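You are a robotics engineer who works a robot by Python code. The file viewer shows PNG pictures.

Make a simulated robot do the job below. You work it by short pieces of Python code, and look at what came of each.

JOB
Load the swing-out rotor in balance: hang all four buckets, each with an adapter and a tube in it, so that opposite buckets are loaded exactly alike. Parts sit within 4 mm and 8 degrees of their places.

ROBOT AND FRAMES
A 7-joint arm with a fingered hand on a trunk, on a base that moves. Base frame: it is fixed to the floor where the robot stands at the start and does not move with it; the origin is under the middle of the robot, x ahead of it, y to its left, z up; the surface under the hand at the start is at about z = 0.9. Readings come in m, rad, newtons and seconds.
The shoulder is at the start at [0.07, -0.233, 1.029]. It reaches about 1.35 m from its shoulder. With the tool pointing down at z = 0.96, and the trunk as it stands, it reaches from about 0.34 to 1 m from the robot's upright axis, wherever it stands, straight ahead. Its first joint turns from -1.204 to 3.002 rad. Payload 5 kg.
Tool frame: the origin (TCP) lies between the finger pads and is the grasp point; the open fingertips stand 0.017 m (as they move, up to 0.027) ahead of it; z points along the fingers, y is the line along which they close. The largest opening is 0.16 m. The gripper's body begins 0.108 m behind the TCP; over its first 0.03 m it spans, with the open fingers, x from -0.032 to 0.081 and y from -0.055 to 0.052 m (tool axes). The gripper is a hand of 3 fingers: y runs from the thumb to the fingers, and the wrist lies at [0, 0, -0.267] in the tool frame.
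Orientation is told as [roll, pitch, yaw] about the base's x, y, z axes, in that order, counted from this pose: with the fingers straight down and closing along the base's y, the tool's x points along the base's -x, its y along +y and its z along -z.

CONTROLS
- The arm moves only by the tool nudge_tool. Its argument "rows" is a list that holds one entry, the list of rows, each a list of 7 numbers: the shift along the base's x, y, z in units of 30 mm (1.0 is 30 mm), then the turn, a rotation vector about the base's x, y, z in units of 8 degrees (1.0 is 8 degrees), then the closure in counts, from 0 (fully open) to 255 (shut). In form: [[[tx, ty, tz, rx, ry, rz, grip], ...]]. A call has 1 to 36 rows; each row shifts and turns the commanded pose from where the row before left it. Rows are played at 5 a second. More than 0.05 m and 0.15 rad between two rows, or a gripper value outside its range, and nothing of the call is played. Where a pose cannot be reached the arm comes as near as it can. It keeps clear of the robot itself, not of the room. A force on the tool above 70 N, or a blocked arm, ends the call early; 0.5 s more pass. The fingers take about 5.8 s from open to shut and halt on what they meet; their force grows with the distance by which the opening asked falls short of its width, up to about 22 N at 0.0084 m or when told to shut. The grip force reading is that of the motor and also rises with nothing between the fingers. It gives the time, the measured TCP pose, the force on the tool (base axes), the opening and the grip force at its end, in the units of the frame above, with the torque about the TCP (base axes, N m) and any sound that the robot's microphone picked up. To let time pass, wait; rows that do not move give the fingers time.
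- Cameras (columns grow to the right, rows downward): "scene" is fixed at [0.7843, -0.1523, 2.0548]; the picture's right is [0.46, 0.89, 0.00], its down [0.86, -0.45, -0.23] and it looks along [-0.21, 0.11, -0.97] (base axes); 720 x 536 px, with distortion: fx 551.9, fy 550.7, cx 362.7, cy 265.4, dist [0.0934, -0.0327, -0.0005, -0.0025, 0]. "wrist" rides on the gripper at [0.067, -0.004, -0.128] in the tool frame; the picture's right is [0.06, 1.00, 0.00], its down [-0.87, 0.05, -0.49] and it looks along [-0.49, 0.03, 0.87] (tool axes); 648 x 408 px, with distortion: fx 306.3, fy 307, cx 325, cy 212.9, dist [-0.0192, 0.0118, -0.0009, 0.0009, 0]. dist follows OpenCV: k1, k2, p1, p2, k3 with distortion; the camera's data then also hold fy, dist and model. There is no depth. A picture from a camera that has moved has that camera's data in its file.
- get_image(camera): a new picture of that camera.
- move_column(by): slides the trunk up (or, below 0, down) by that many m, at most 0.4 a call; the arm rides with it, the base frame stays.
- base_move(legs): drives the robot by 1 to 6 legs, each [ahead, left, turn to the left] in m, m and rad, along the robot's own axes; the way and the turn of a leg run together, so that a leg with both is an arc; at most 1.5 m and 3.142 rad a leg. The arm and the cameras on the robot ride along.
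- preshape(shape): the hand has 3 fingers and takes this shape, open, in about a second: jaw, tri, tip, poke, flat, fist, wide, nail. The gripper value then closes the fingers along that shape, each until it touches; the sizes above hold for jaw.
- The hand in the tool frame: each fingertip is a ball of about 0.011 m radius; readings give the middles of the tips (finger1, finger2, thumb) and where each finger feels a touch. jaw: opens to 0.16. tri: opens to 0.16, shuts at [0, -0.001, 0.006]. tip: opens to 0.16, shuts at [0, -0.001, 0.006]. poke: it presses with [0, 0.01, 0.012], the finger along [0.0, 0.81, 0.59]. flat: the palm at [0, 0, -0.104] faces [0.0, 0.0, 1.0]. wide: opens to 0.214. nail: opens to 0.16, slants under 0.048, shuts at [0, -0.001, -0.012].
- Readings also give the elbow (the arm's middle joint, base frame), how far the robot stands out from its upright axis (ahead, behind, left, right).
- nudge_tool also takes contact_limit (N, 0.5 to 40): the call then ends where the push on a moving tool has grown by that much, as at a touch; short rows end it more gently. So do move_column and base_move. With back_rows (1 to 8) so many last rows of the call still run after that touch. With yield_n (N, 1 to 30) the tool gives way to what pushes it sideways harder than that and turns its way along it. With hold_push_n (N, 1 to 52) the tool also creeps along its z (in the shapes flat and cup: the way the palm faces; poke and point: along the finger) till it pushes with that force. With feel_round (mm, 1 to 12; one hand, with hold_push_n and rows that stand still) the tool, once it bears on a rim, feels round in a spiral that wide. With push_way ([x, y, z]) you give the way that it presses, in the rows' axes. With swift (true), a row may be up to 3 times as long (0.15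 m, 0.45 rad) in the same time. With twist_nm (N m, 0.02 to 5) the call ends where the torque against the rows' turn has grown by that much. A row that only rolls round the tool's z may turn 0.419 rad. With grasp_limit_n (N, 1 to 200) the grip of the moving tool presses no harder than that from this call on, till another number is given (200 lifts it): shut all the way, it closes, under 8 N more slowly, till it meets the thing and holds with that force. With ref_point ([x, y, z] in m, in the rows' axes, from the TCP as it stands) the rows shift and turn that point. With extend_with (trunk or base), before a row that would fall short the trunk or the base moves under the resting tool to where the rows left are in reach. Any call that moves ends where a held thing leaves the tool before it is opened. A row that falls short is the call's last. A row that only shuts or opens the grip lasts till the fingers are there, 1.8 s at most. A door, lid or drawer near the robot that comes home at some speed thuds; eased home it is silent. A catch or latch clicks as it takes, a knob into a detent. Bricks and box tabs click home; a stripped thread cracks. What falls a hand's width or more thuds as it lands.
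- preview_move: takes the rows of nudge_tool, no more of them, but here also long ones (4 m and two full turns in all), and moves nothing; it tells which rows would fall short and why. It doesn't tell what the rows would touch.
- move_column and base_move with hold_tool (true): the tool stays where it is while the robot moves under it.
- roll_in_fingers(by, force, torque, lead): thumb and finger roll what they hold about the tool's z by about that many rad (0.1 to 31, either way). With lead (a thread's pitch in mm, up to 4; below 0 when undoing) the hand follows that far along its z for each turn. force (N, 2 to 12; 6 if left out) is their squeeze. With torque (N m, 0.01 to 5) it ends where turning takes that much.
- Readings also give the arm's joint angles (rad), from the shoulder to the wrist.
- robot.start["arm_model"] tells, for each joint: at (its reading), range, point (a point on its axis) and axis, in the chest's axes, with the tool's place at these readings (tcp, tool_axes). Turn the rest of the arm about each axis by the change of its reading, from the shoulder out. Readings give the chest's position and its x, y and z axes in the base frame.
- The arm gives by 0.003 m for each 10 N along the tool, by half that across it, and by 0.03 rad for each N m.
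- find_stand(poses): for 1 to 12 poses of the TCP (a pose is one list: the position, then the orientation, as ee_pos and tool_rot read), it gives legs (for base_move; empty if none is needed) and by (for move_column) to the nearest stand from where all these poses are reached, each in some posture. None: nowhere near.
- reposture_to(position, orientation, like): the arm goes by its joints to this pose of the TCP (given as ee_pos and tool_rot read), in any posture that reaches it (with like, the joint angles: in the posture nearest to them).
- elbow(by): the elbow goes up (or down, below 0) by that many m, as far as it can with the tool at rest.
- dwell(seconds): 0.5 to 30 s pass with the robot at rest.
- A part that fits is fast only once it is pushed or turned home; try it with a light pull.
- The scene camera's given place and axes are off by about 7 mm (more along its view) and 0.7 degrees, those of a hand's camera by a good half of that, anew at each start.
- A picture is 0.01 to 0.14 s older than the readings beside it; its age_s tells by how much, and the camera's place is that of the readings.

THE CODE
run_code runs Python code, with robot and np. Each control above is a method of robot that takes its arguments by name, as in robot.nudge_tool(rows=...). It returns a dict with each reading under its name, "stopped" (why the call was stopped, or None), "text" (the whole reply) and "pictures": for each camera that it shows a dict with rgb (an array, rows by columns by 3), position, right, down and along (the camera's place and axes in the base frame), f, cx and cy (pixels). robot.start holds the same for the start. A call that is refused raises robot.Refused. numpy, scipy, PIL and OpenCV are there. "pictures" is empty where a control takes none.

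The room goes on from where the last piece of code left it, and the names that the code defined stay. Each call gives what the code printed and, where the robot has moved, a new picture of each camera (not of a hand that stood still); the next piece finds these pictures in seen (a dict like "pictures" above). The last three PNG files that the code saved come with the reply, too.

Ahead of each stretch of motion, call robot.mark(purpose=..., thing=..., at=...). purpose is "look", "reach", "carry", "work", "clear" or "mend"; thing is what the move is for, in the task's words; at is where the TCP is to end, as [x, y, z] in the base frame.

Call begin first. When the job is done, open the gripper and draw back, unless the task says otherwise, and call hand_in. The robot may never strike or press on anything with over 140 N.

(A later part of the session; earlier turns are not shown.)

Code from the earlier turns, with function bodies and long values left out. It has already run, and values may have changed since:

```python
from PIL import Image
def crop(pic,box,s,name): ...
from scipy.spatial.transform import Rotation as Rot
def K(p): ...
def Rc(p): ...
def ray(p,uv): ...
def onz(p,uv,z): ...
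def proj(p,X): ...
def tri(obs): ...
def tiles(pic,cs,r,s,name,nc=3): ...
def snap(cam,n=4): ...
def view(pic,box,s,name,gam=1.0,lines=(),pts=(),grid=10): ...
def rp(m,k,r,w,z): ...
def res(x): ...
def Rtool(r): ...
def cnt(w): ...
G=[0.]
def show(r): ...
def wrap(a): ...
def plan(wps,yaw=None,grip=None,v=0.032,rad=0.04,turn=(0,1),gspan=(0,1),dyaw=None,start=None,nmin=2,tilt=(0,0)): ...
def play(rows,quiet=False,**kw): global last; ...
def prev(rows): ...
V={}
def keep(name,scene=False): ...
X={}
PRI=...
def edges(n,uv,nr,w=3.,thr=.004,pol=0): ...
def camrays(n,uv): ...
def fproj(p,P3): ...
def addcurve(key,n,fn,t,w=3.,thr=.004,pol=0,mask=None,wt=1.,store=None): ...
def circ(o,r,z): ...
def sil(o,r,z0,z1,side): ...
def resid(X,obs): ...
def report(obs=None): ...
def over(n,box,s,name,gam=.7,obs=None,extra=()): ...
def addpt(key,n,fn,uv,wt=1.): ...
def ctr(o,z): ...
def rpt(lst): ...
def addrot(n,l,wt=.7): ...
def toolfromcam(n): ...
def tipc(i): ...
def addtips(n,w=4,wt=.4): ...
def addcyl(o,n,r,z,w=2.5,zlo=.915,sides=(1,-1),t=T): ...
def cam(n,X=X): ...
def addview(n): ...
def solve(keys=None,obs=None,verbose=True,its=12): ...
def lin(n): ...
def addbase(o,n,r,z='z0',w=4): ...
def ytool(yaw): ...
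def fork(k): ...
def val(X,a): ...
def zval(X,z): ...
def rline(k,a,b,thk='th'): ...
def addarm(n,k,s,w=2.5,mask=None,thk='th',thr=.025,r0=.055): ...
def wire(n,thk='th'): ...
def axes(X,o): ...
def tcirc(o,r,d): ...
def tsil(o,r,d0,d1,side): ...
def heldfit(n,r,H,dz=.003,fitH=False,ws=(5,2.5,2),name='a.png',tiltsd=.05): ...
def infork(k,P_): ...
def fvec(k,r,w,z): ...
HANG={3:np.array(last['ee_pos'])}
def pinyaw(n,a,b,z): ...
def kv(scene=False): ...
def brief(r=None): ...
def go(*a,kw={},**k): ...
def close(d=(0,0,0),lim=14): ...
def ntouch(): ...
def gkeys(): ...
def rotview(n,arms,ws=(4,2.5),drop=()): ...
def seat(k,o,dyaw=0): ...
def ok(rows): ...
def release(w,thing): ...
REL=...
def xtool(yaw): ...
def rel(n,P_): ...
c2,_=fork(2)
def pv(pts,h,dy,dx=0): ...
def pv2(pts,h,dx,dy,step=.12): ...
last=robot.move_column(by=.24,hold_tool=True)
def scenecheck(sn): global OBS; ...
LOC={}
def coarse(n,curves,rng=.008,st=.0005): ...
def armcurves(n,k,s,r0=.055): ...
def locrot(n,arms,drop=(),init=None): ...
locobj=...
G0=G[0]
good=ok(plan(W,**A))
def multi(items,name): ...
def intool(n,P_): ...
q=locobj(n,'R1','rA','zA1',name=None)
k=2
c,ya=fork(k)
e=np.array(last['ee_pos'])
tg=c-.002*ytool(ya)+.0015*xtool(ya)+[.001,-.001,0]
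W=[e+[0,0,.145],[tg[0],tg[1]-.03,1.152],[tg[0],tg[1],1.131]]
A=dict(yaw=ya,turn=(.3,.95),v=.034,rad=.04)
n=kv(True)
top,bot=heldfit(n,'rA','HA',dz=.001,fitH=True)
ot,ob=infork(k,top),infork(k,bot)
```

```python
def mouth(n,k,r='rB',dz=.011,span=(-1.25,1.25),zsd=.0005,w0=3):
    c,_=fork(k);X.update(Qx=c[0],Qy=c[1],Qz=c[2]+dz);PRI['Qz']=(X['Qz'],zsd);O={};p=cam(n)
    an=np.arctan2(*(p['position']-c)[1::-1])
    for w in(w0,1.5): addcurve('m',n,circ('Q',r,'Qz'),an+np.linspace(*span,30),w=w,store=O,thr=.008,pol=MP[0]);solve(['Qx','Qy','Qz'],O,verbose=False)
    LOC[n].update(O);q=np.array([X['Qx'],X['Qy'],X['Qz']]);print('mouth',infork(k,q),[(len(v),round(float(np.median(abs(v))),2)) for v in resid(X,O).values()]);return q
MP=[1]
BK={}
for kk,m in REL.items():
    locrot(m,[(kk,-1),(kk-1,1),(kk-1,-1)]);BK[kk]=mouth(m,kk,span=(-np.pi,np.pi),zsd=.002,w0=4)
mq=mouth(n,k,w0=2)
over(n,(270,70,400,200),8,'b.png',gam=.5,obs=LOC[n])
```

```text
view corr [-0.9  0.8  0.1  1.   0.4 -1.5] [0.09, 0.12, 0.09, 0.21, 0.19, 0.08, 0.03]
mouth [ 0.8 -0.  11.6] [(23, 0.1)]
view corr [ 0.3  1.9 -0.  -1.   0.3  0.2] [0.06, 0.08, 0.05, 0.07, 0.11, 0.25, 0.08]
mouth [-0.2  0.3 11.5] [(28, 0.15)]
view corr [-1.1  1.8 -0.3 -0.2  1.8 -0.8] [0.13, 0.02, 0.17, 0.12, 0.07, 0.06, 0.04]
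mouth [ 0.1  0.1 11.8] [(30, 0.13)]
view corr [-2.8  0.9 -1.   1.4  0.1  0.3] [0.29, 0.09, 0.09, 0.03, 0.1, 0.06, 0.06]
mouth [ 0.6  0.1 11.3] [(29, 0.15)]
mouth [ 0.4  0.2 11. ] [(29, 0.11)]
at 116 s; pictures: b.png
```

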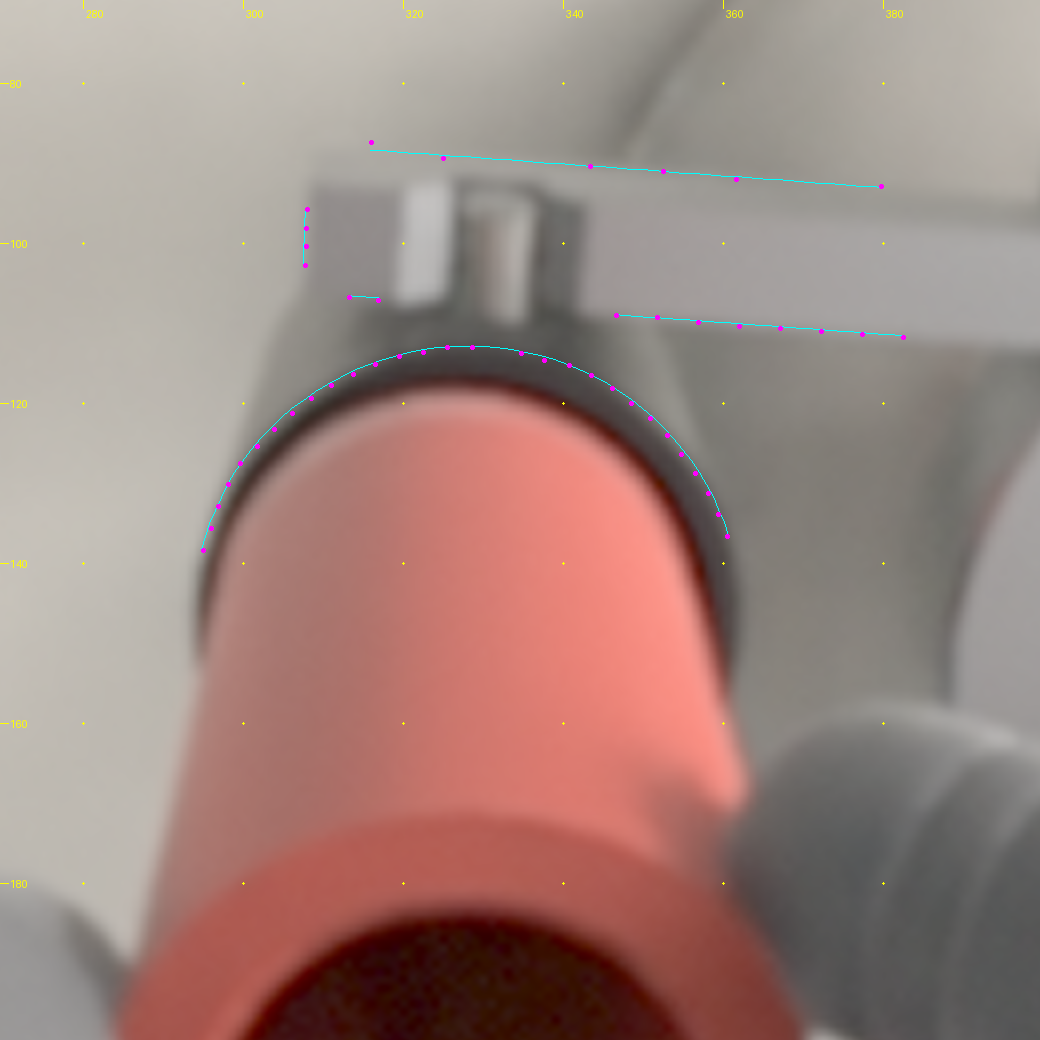

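```python
def alignrows(n,top,bot,mq,gap,ft=.8,fx=.9,m=4):
    p=cam(n);a=(bot-top)/np.linalg.norm(bot-top);rv=ft*np.cross(a,[0,0,-1.])
    nb=p['ee']+Rot.from_rotvec(rv).apply(bot-p['ee']);d=mq+[0,0,gap]-nb;d[:2]-=(1-fx)*(mq-bot)[:2]
    wx=np.array([.3,.4,.3,0]);wz=np.array([.15,.3,.3,.25])
    return np.array([[d[0]*a_/.03,d[1]*a_/.03,d[2]*b_/.03,*(np.degrees(rv)*a_/8),255] for a_,b_ in zip(wx,wz)])
def armsfor(n):
    p=cam(n);ya=np.arctan2(*p['Rt'][1::-1,1]);j=int(np.round((ya+np.pi-X['th'])/(np.pi/2)))%4
    return [(j,-1),(j-1,1),(j-1,-1),(j+2,1)]
def measure(n,k,r,H,init=None,dz=.002,**mk):
    locrot(n,armsfor(n),init=init);top,bot=heldfit(n,r,H,dz=dz);mq=mouth(n,k,w0=2,**mk)
    print('top',infork(k,top)-infork(k,mq),'bot',infork(k,bot)-infork(k,mq));return top,bot,mq
play(alignrows(n,top,bot,mq,.004),quiet=True,contact_limit=2.5);brief();n0=n;n=kv()
top,bot,mq=measure(n,k,'rA','HA',init=n0)
```

```text
time_s: 116.8 | ee_pos: [0.6088, 0.3484, 1.1223] | tool_rot: [0.005, -0.019, -2.205] | wrist_force: [0.8, 0.9, -0.8] | wrist_torque: [0.01, 0.0, 0.0] | grip_width: 0.0339 | gripper_force: 12.3 | fingertips: [[0.0146, 0.0258, 0.0067], [-0.0147, 0.0272, 0.0075], [0.0002, -0.0298, 0.0048]] | touch: [[0.0099, 0.0186, 0.0059], [-0.0116, 0.0194, 0.006], [0.001, -0.0198, 0.0048]] | joint angles: [1.997, -0.267, -1.927, 1.55, -1.124, 0.426, -2.244] | joints allow a turn about the tool's z of: [5.236, -0.873]
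view 32
view corr [-0.4  0.7  1.6 -0.8 -1.   1.2] [0.25, 0.19, 0.13, 0.11, 0.11, 0.04, 0.11, 0.11, 0.19, 0.21, 0.19, 0.03]
Hx 0.6082±0.1; Hy 0.3474±0.1; Hz 1.1247±0.2; Ha 0.0065±1.8; Hb 0.0050±1.5
top [0.6082 0.3474 1.1247] bottom [0.6088 0.3478 1.0322] in tool [-0.0007  0.0008 -0.0021] [0.0018 0.0002 0.0903]
mouth [ 0.4  0.1 10.9] [(30, 0.12)]
top [-1.1  0.6 98.2] bot [-1.3 -0.2  5.7]
at 117 s; pictures: scene, wrist, a.png
```

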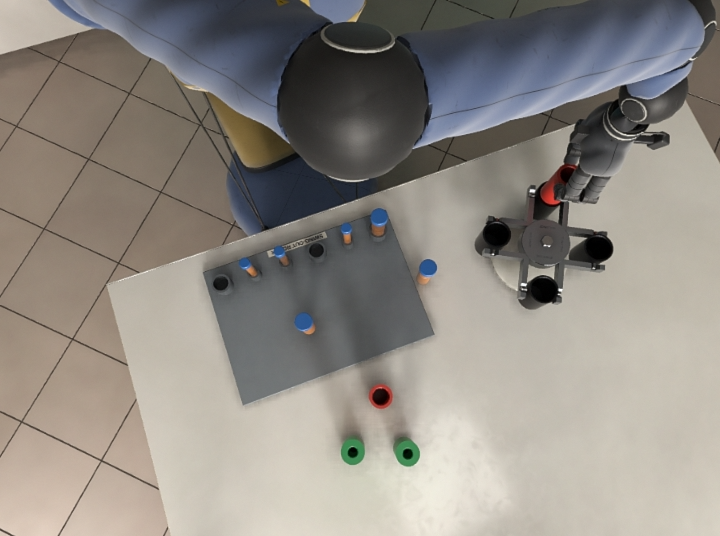

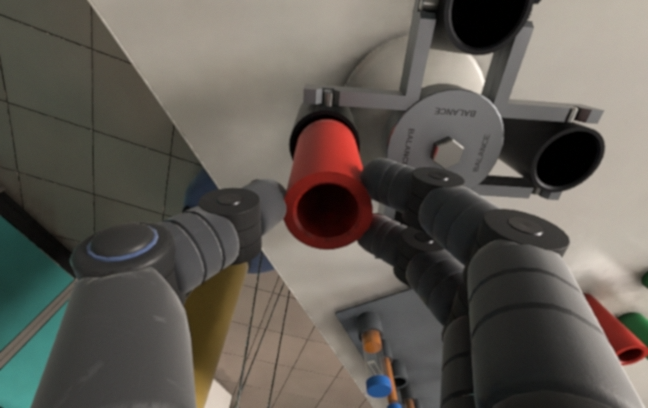

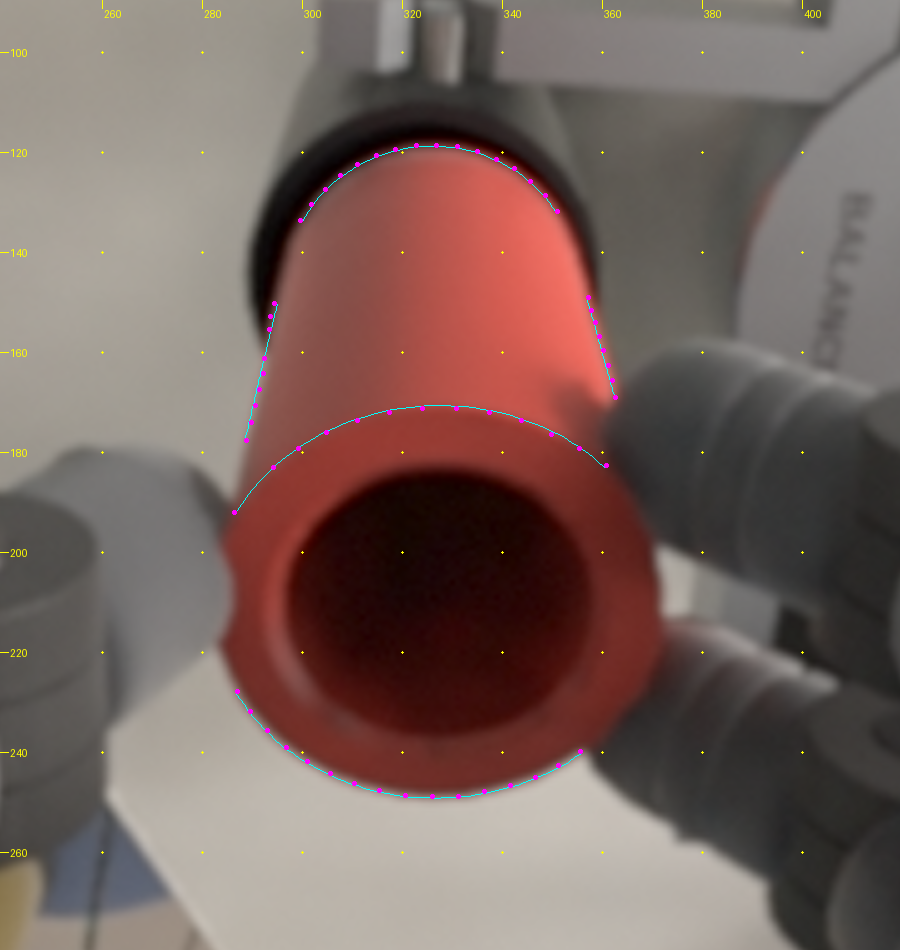

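```python
def insert(top,bot,mq,endtop,lim=4,f=.7):
    d=f*(mq-bot);D=top[2]-mq[2]-endtop
    zs=[.001,.002,.003,.004];rest=D-sum(zs)-.006;m=int(np.ceil(rest/.005));zs+=[rest/m]*m+[.003,.002,.001]
    rows=[[d[0]*(.5 if i<2 else 0)/.03,d[1]*(.5 if i<2 else 0)/.03,-z/.03,0,0,0,255] for i,z in enumerate(zs)]
    z0=last['ee_pos'][2];r=play(rows,quiet=True,contact_limit=lim);brief();print('went',z0-last['ee_pos'][2],'of',D,len(rows));return r
insert(top,bot,mq,.015);n0=n;n=kv()
locrot(n,armsfor(n)[:3],init=n0);mq=mouth(n,k,w0=2);p=cam(n);print(infork(k,p['ee']+p['Rt']@[-.0007,.0008,-.0021]))
view(V[n],(240,90,460,280),4,'a.png',.6,grid=20)
```

```text
time_s: 121.3 | ee_pos: [0.6088, 0.3478, 1.0436] | tool_rot: [0.005, -0.019, -2.205] | wrist_force: [0.4, -0.6, -0.1] | wrist_torque: [0.02, -0.02, -0.05] | grip_width: 0.0343 | gripper_force: 12.3 | fingertips: [[0.0146, 0.0258, 0.0067], [-0.0147, 0.0272, 0.0075], [0.0002, -0.0284, 0.0036]] | touch: [[0.0113, 0.0196, 0.0083], [-0.0119, 0.0198, 0.0074], [0.0005, -0.0194, 0.0038]] | joint angles: [1.902, -0.293, -1.995, 1.536, -1.077, 0.34, -2.238] | joints allow a turn about the tool's z of: [5.411, -0.873] | stopped in row 20: the force on the tool changed by as much as was asked; the commanded pose now lies on the row's line, as far along as the tool got
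went 0.07869999999999999 of 0.0831809110466112 21
view 33
view corr [-1.2  0.6 -1.1 -0.5 -0.1  1. ] [0.29, 0.08, 0.08, 0.03, 0.07, 0.09, 0.05, 0.01]
mouth [-0.3  0.9 11.1] [(27, 0.15)]
[ 0.1  1.7 29.8]
at 121 s; pictures: scene, wrist, a.png
```

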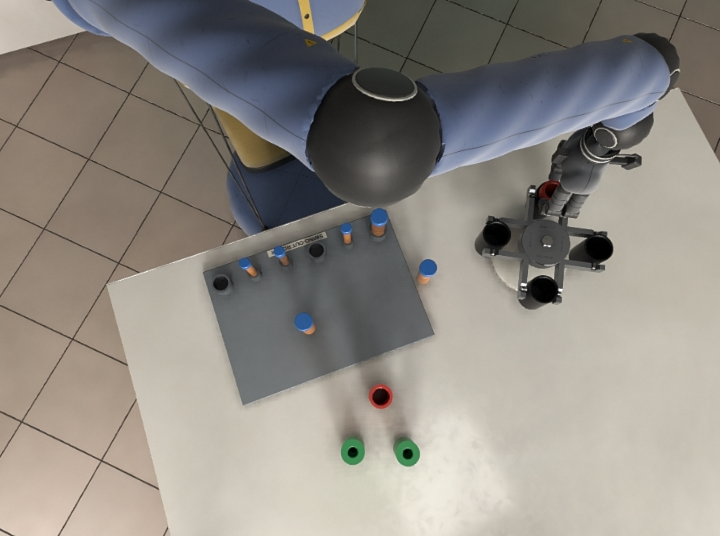

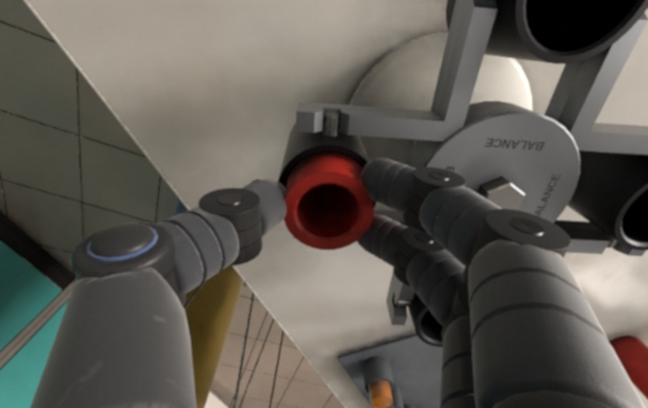

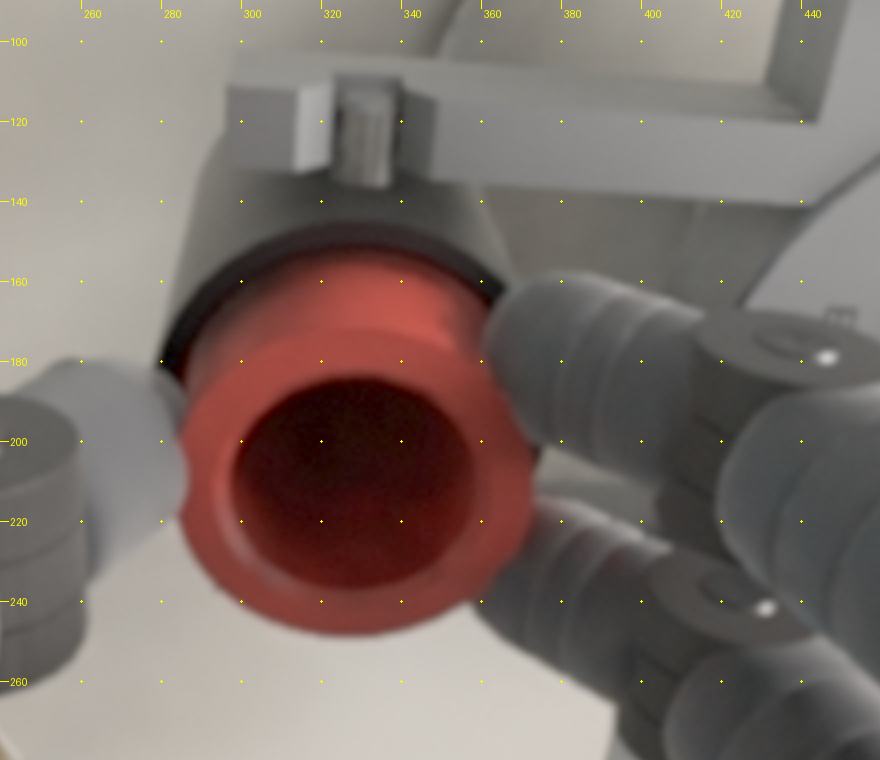

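```python
def topfit(n,k,r,dz,zsd=.01):
    c,_=fork(k);X.update(Px=c[0],Py=c[1]);best=None
    q=locobj(n,'P',r,c[2]+dz,zsd=zsd,rng=.004,name=None);X.update(Px=q[0],Py=q[1])
    q=locobj(n,'P',r,q[2],zsd=zsd,rng=.001,name='a.png',box=(260,100,400,260));print('top in fork',infork(k,q));return q
def leave(w,thing,W,A,nxt,at,chk=None):
    global n
    G0=G[0];G[0]=cnt(w);good=ok(plan(W,**A));G[0]=G0
    assert good
    n0=n;n=release(w,thing);assert ntouch()==0
    if chk:
        locrot(n,armsfor(n),init=n0);q=topfit(n,k,*chk);TOP[(k,chk[0])]=q
        assert abs(infork(k,q)[2]-1000*chk[1])<3,'check seat'
    robot.mark(purpose='reach',thing=nxt,at=list(map(float,at)))
    go(W,**A);n=kv(True)
TOP={}
e=np.array(last['ee_pos']);tg=np.array([X['R2x'],X['R2y'],1.06])
leave(.046,'first red adapter',[e+[0,0,.055],tg+[-.015,.04,.035],tg],dict(yaw=234,grip=cnt(.058),gspan=(.3,1),v=.036,rad=.04),'second red adapter',tg-[0,0,.064],chk=('rA',.0255))
q=locobj(n,'R2','rA','zA')
```

```text
time_s: 122.8 | ee_pos: [0.6086, 0.3483, 1.0433] | tool_rot: [0.005, -0.019, -2.205] | wrist_force: [0.4, -0.6, -1.0] | mean force: [-0.03, -0.04, 0.14] | wrist_torque: [-0.02, -0.01, -0.01] | grip_width: 0.0452 | gripper_force: 0.1 | fingertips: [[0.0143, 0.0327, 0.0062], [-0.0152, 0.0326, 0.0062], [0.0, -0.0344, 0.0051]] | joint angles: [1.902, -0.293, -1.995, 1.534, -1.077, 0.34, -2.238] | joints allow a turn about the tool's z of: [5.411, -0.873]
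view 34
view corr [-1.9  0.3 -0.7 -0.5 -0.2  0.4] [0.3, 0.12, 0.06, 0.13, 0.03, 0.04, 0.08, 0.05, 0.19, 0.23]
Qx 0.6078±0.1; Qy 0.3473±0.2; Qz 1.0429±0.3
Qx 0.6078±0.1; Qy 0.3473±0.2; Qz 1.0429±0.3
top in fork [-0.4  1.  27.3]
time_s: 128.2 | ee_pos: [0.7945, -0.1239, 1.0611] | tool_rot: [0.0, 0.001, -2.201] | wrist_force: [-0.1, -0.1, -0.1] | wrist_torque: [-0.02, 0.0, -0.01] | grip_width: 0.0572 | gripper_force: 0.2 | fingertips: [[0.0154, 0.0387, 0.0056], [-0.0151, 0.0394, 0.006], [-0.0002, -0.0406, 0.0045]] | joint angles: [2.007, 0.398, -2.272, 1.74, -0.997, 0.307, -2.793] | joints allow a turn about the tool's z of: [5.934, -0.349]
view 35
Qx 0.7957±0.1; Qy -0.1226±0.2; Qz 0.9968±0.5
at 128 s; pictures: scene, wrist, a.png, b.png
```

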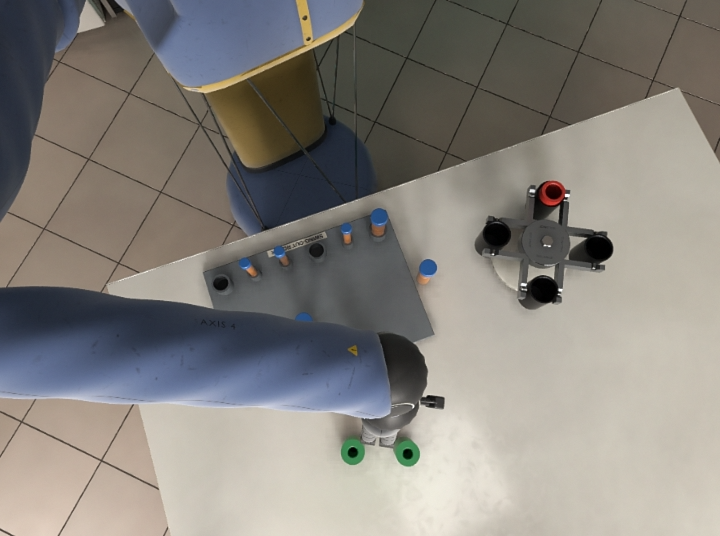

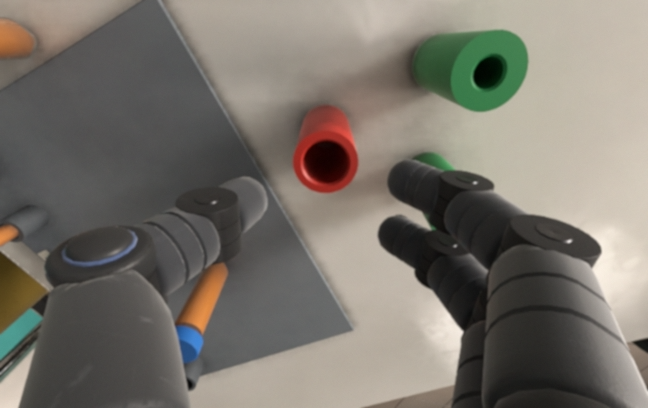

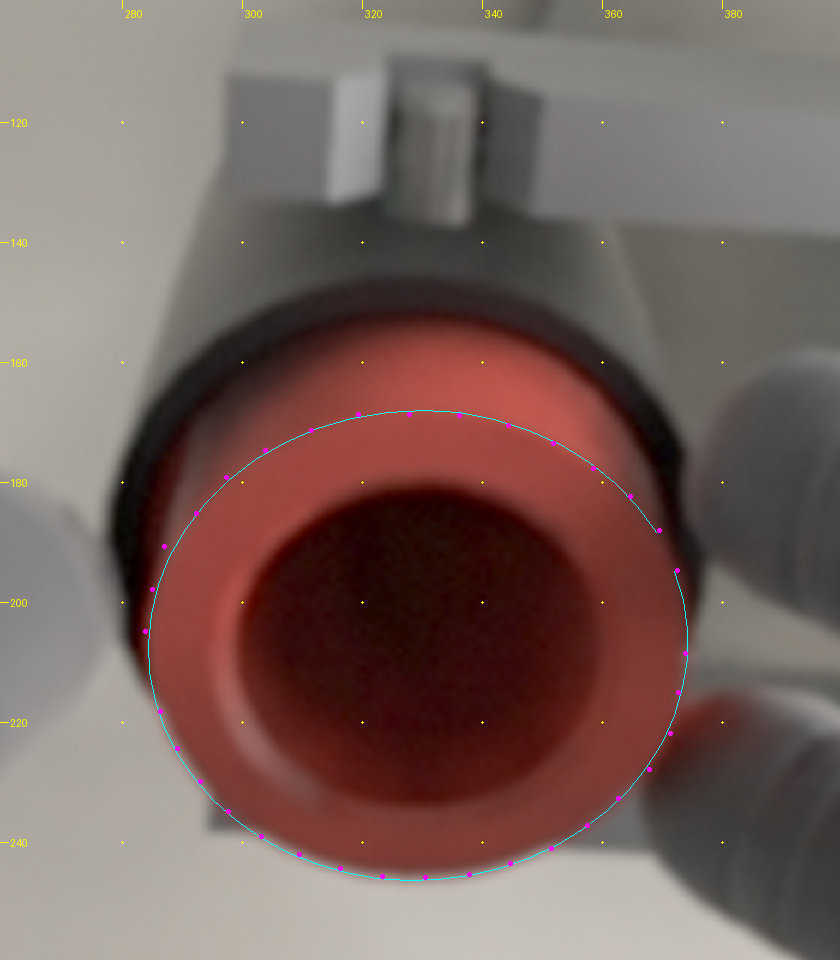

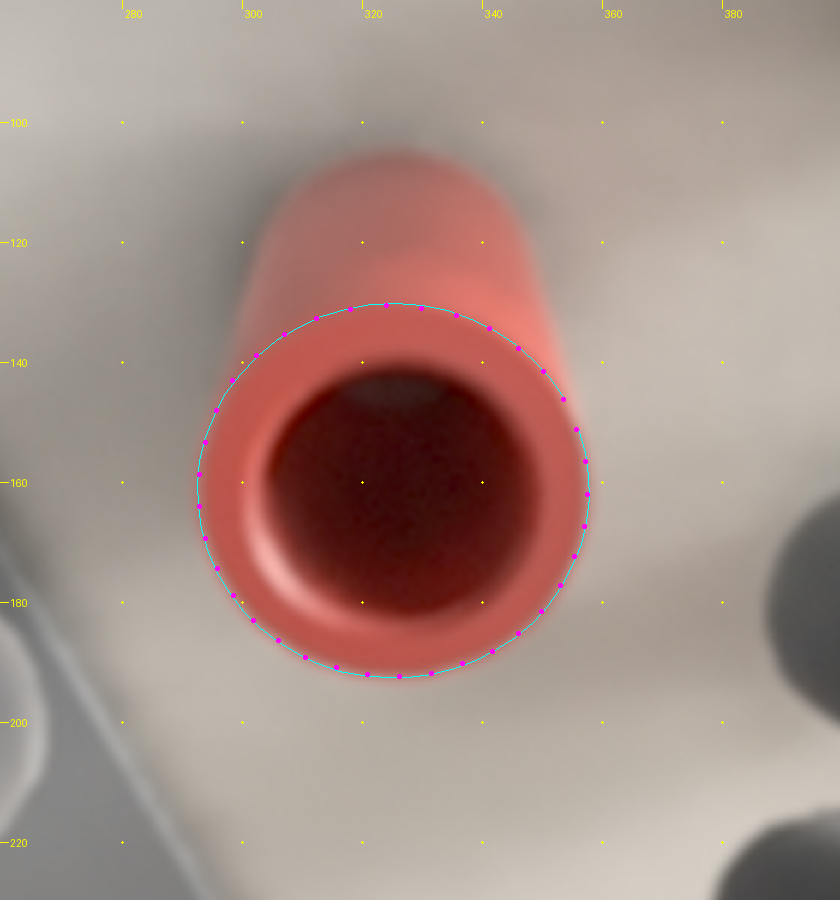

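```python
def curyaw(): return np.degrees(last['tool_rot'][2])
def pick(o,r,z,q,want=(-.001,.0012,-.001),wr=(.03,.04),lim=12,cl=3):
    global n
    ya=curyaw();tg=rel(n,q+[0,0,want[2]])-want[1]*ytool(ya)-want[0]*xtool(ya)
    rows=plan([tg+[0,0,.035],tg],v=.015);assert ok(rows)
    rr=play(rows,quiet=True,contact_limit=cl);brief();n=kv();assert not rr['stopped']
    q=locobj(n,o,r,z,name='b.png',zsd=.003,box=(260,130,400,280));t=intool(n,q);print('in tool',t)
    d=t-np.array(want);assert np.abs(d).max()<.0045
    d=np.where(np.abs(d)>.0009,d*.8,0)
    close(cam(n)['Rt']@d,lim=lim);assert wr[0]<last['grip_width']<wr[1] and ntouch()==3
def carry(k,ya,thing,zc,zh,zend,first=None):
    global n
    c,_=fork(k);e=np.array(last['ee_pos']);tg=c-.001*ytool(ya)+[.001,-.0015,0]
    W=(first or [[e[0],e[1],zc]]);u=np.array(W[-1])[:2]-tg[:2];u*=.03/np.linalg.norm(u)
    W=W+[[tg[0]+u[0],tg[1]+u[1],zc],[tg[0],tg[1],zh]];A=dict(yaw=ya,turn=(.3,.95),v=.034,rad=.04)
    assert ok(plan(W,**A))
    robot.mark(purpose='carry',thing=thing,at=[tg[0],tg[1],zend])
    r=go(W,**A);n=kv(True);assert not r['stopped']
pick('R2','rA','zA',q)
k=0;e=np.array(last['ee_pos']);carry(k,234,'second red adapter',1.15,1.13,1.043,first=[e+[0,0,.05],e+[-.008,.09,.154]])
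top,bot,mq=measure(n,k,'rA','HA')
```

```text
time_s: 131.2 | ee_pos: [0.7942, -0.1229, 0.9955] | tool_rot: [-0.001, 0.001, -2.201] | wrist_force: [-0.5, -0.4, -0.7] | wrist_torque: [-0.01, 0.01, 0.01] | grip_width: 0.0572 | gripper_force: 0.1 | fingertips: [[0.0154, 0.0387, 0.0056], [-0.0151, 0.0394, 0.006], [-0.0002, -0.0406, 0.0045]] | joint angles: [1.922, 0.384, -2.29, 1.714, -0.955, 0.239, -2.794] | joints allow a turn about the tool's z of: [5.934, -0.175]
view 36
Qx 0.7952±0.1; Qy -0.1238±0.1; Qz 0.9957±0.3
in tool [-0.0009  0.0013 -0.001 ]
time_s: 132.8 | ee_pos: [0.7946, -0.1223, 0.9964] | tool_rot: [0.0, 0.001, -2.201] | wrist_force: [0.3, 0.8, -0.2] | mean force: [0.0, 0.16, 0.06] | wrist_torque: [-0.04, -0.03, 0.0] | grip_width: 0.0342 | gripper_force: 11.6 | fingertips: [[0.0152, 0.0274, 0.0059], [-0.0151, 0.0288, 0.0063], [0.0003, -0.0279, 0.0046]] | touch: [[0.0095, 0.0199, 0.0059], [-0.0122, 0.0214, 0.0056], [0.0013, -0.019, 0.0052]] | joint angles: [1.922, 0.384, -2.29, 1.714, -0.955, 0.237, -2.796] | joints allow a turn about the tool's z of: [5.934, -0.175]
time_s: 137.4 | ee_pos: [0.7614, 0.235, 1.1298] | tool_rot: [0.0, 0.001, -2.201] | wrist_force: [0.4, 0.5, -0.4] | wrist_torque: [0.02, -0.01, -0.02] | grip_width: 0.0342 | gripper_force: 11.9 | fingertips: [[0.0152, 0.0274, 0.0059], [-0.0144, 0.0277, 0.0063], [0.0003, -0.0279, 0.0046]] | touch: [[0.0104, 0.0205, 0.0062], [-0.0121, 0.0208, 0.0059], [0.0019, -0.0187, 0.0052]] | joint angles: [1.988, -0.108, -2.054, 1.44, -1.096, 0.473, -2.522] | joints allow a turn about the tool's z of: [5.585, -0.698]
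view 37
view corr [-1.6  2.1  0.2 -0.4  1.6  0.8] [0.21, 0.06, 0.12, 0.03, 0.13, 0.11, 0.13, 0.13, 0.06, 0.1, 0.07, 0.04]
Hx 0.7618±0.1; Hy 0.2346±0.1; Hz 1.1320±0.3; Ha -0.0082±1.9; Hb 0.0230±1.6
top [0.7618 0.2346 1.132 ] bottom [0.761  0.2367 1.0395] in tool [-0.0007  0.0023 -0.0024] [0.0009 0.0004 0.0901]
mouth [-0.3  0.9 11. ] [(29, 0.1)]
top [  1.4  -2.  105.4] bot [-0.4 -0.7 13. ]
at 137 s; pictures: scene, wrist, b.png, a.png
```

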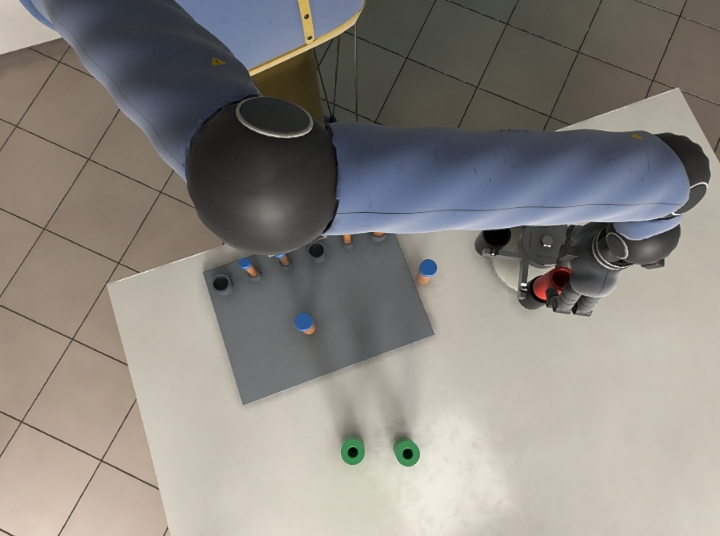

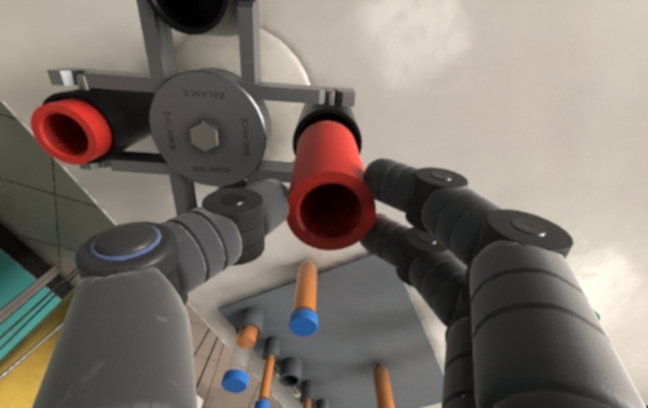

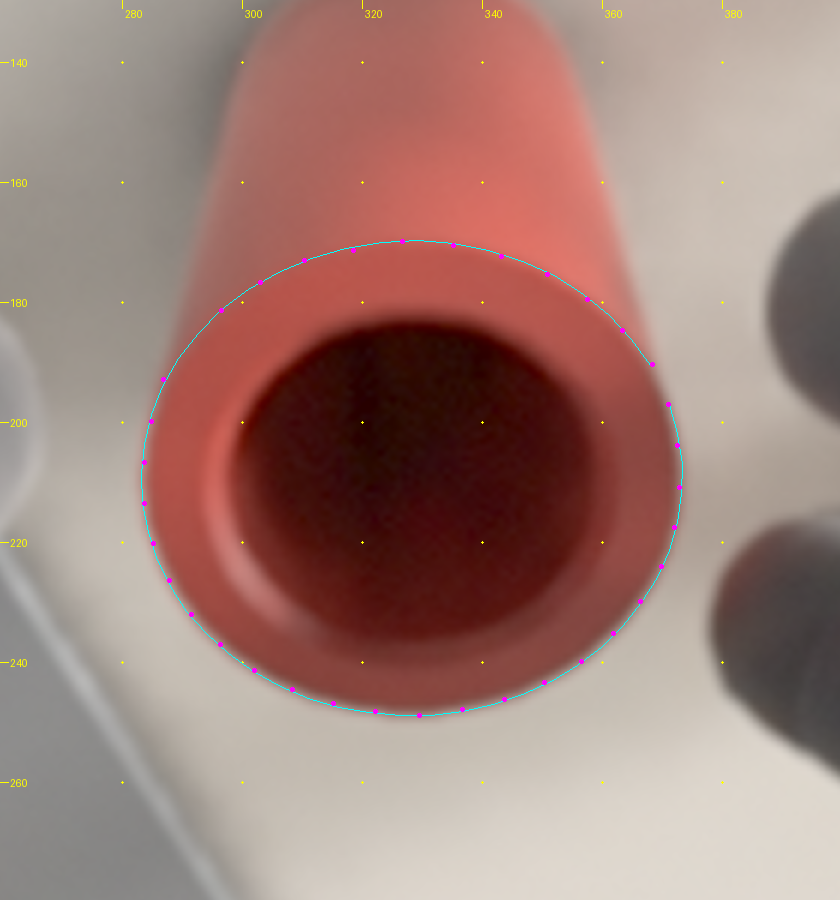

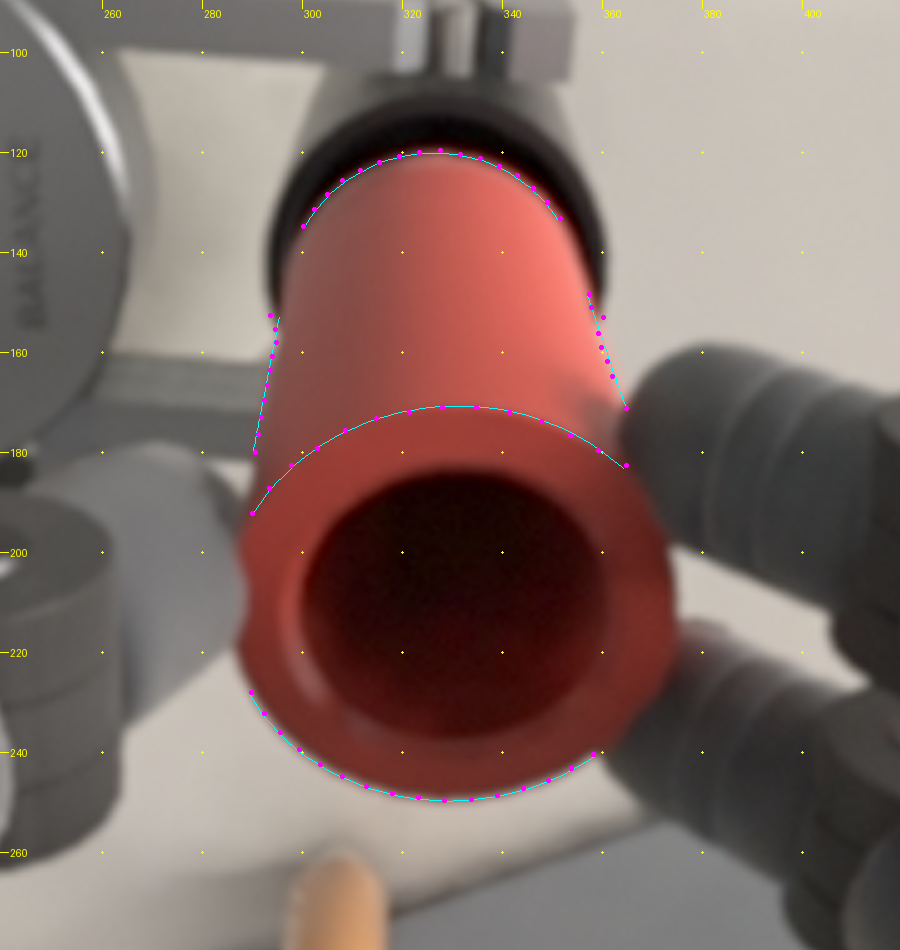

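```python
def place(k,r,H,endtop,tol=.0025,gap=.004,lim=4,**mk):
    global n,top,bot,mq
    rr=play(alignrows(n,top,bot,mq,gap),quiet=True,contact_limit=2.5);brief();n0=n;n=kv();assert not rr['stopped']
    top,bot,mq=measure(n,k,r,H,init=n0,**mk);ih=intool(n,top)
    assert np.linalg.norm((bot-mq)[:2])<tol
    insert(top,bot,mq,endtop,lim=lim);n0=n;n=kv()
    locrot(n,armsfor(n),init=n0);p=cam(n);print('top now',infork(k,p['ee']+p['Rt']@ih))
place(k,'rA','HA',.016,lim=3.5)
```

```text
time_s: 138.7 | ee_pos: [0.7619, 0.2377, 1.1199] | tool_rot: [0.015, -0.008, -2.201] | wrist_force: [0.7, -0.3, -0.8] | wrist_torque: [0.01, 0.0, -0.01] | grip_width: 0.0342 | gripper_force: 12.2 | fingertips: [[0.0152, 0.0274, 0.0059], [-0.0144, 0.0277, 0.0063], [0.0003, -0.0279, 0.0046]] | touch: [[0.0101, 0.0201, 0.0064], [-0.0118, 0.0206, 0.0054], [0.0011, -0.0189, 0.0049]] | joint angles: [1.979, -0.122, -2.065, 1.429, -1.098, 0.464, -2.52] | joints allow a turn about the tool's z of: [5.585, -0.698]
view 38
view corr [-0.6  1.2 -0.2 -0.9  1.1 -0.3] [0.18, 0.06, 0.13, 0.06, 0.73, 0.06, 0.14, 0.16, 0.1, 0.11, 0.15, 0.03]
Hx 0.7630±0.1; Hy 0.2356±0.1; Hz 1.1223±0.3; Ha -0.0036±1.9; Hb 0.0090±1.5
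top [0.763  0.2356 1.1223] bottom [0.7627 0.2364 1.0298] in tool [-0.0007  0.0024 -0.0023] [0.0008 0.0004 0.0901]
mouth [-0.4  0.9 11. ] [(30, 0.1)]
top [ 1.9 -0.5 95.7] bot [ 1.2 -0.1  3.2]
time_s: 143.3 | ee_pos: [0.7614, 0.2366, 1.0445] | tool_rot: [0.015, -0.008, -2.201] | wrist_force: [-0.7, 0.6, 0.5] | wrist_torque: [0.02, -0.02, 0.0] | grip_width: 0.0345 | gripper_force: 12.2 | fingertips: [[0.0152, 0.0274, 0.0059], [-0.0144, 0.0277, 0.0063], [0.0008, -0.0281, 0.0052]] | touch: [[0.0109, 0.0215, 0.0074], [-0.0117, 0.0212, 0.0056], [0.0007, -0.0182, 0.0055]] | joint angles: [1.89, -0.14, -2.108, 1.414, -1.051, 0.389, -2.51] | joints allow a turn about the tool's z of: [5.585, -0.698] | stopped in row 20: the force on the tool changed by as much as was asked; the commanded pose now lies on the row's line, as far along as the tool got
went 0.07539999999999991 of 0.07972345720010156 20
view 39
view corr [-0.7  1.  -0.4 -1.1  1.4 -0.6] [0.15, 0.2, 0.06, 0.08, 0.12, 0.18, 0.1, 0.05, 0.15, 0.04]
top now [-0.2  0.9 30.2]
at 143 s; pictures: scene, wrist, a.png
```

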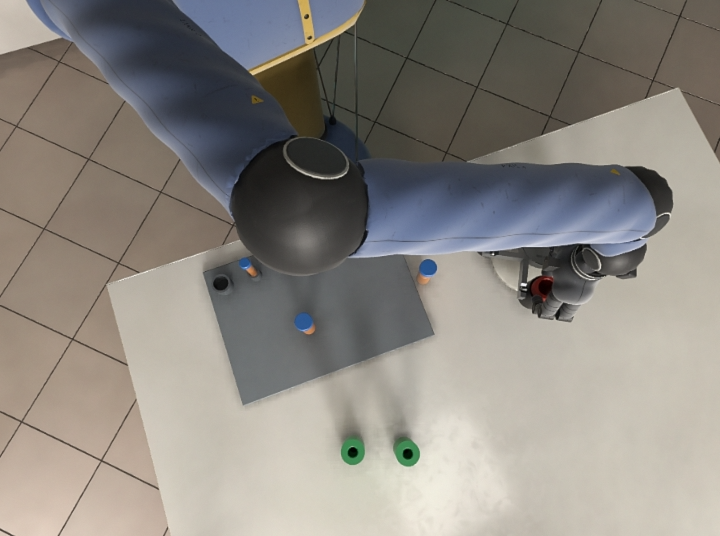

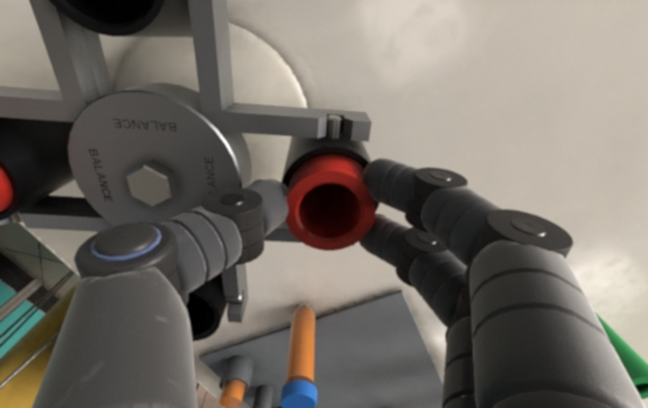

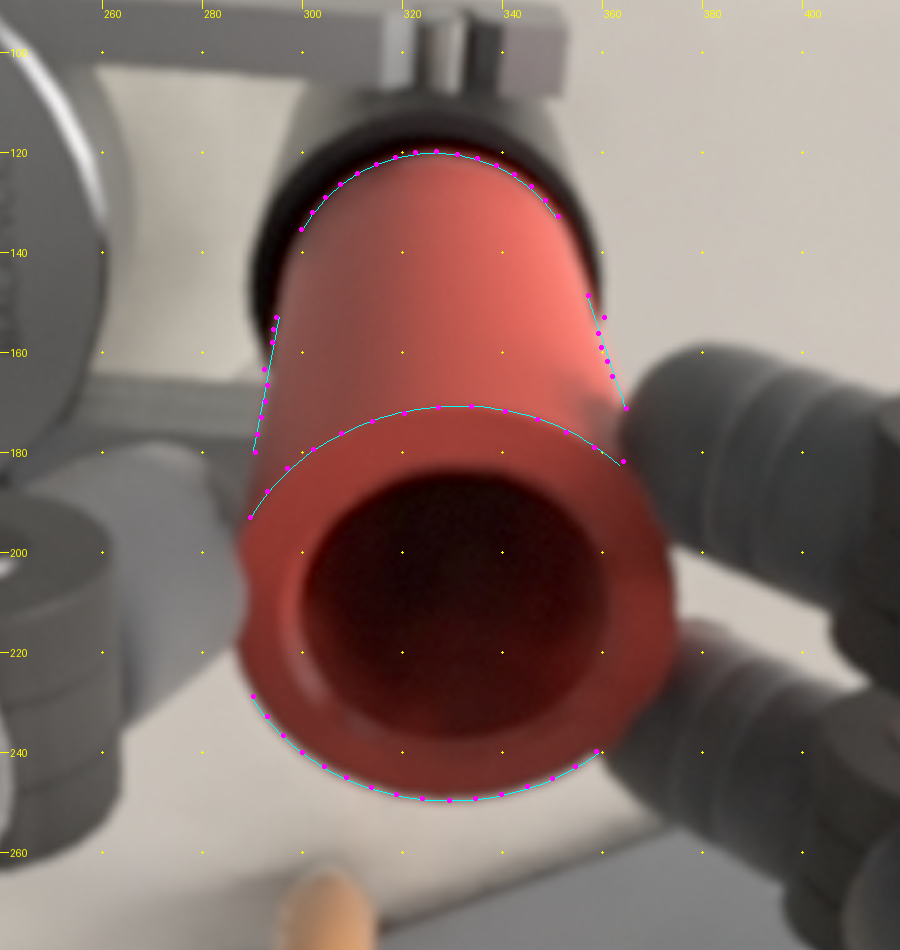

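```python
e=np.array(last['ee_pos']);tg=np.array([X['G2x'],X['G2y'],1.06])
leave(.046,'second red adapter',[e+[0,0,.05],tg+[-.015,.04,.03],tg],dict(yaw=170,turn=(.2,.95),grip=cnt(.058),gspan=(.3,1),v=.036,rad=.04),'first green adapter',tg-[0,0,.064],chk=('rA',.027))
q=locobj(n,'G2','rA','zA')
```

```text
time_s: 144.6 | ee_pos: [0.7615, 0.2365, 1.0444] | tool_rot: [0.015, -0.008, -2.201] | wrist_force: [0.0, -0.9, -0.6] | mean force: [-0.2, -0.1, 0.19] | wrist_torque: [-0.04, -0.04, -0.01] | grip_width: 0.045 | gripper_force: 0.2 | fingertips: [[0.0141, 0.0332, 0.0058], [-0.015, 0.0331, 0.0074], [-0.0001, -0.0351, 0.0052]] | joint angles: [1.89, -0.141, -2.108, 1.414, -1.051, 0.389, -2.512] | joints allow a turn about the tool's z of: [5.585, -0.698]
view 40
view corr [-0.7  1.  -0.4 -1.1  1.8 -0.9] [0.17, 0.17, 0.1, 0.09, 0.12, 0.18, 0.08, 0.08, 0.12, 0.04]
Qx 0.7627±0.1; Qy 0.2368±0.2; Qz 1.0435±0.3
Qx 0.7627±0.1; Qy 0.2368±0.2; Qz 1.0435±0.3
top in fork [ 0.6  1.1 28. ]
time_s: 148.5 | ee_pos: [0.9033, -0.1276, 1.0583] | tool_rot: [0.0, -0.002, 2.972] | wrist_force: [0.1, -0.8, -0.7] | wrist_torque: [-0.01, 0.0, 0.03] | grip_width: 0.0576 | gripper_force: 0.0 | fingertips: [[0.0153, 0.039, 0.0056], [-0.015, 0.0394, 0.006], [-0.0001, -0.041, 0.0051]] | joint angles: [1.862, 0.349, -2.133, 1.393, -1.164, 0.344, -1.934] | joints allow a turn about the tool's z of: [5.061, -1.222]
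view 41
Qx 0.9051±0.2; Qy -0.1287±0.1; Qz 0.9972±0.4
at 148 s; pictures: scene, wrist, a.png, b.png
```

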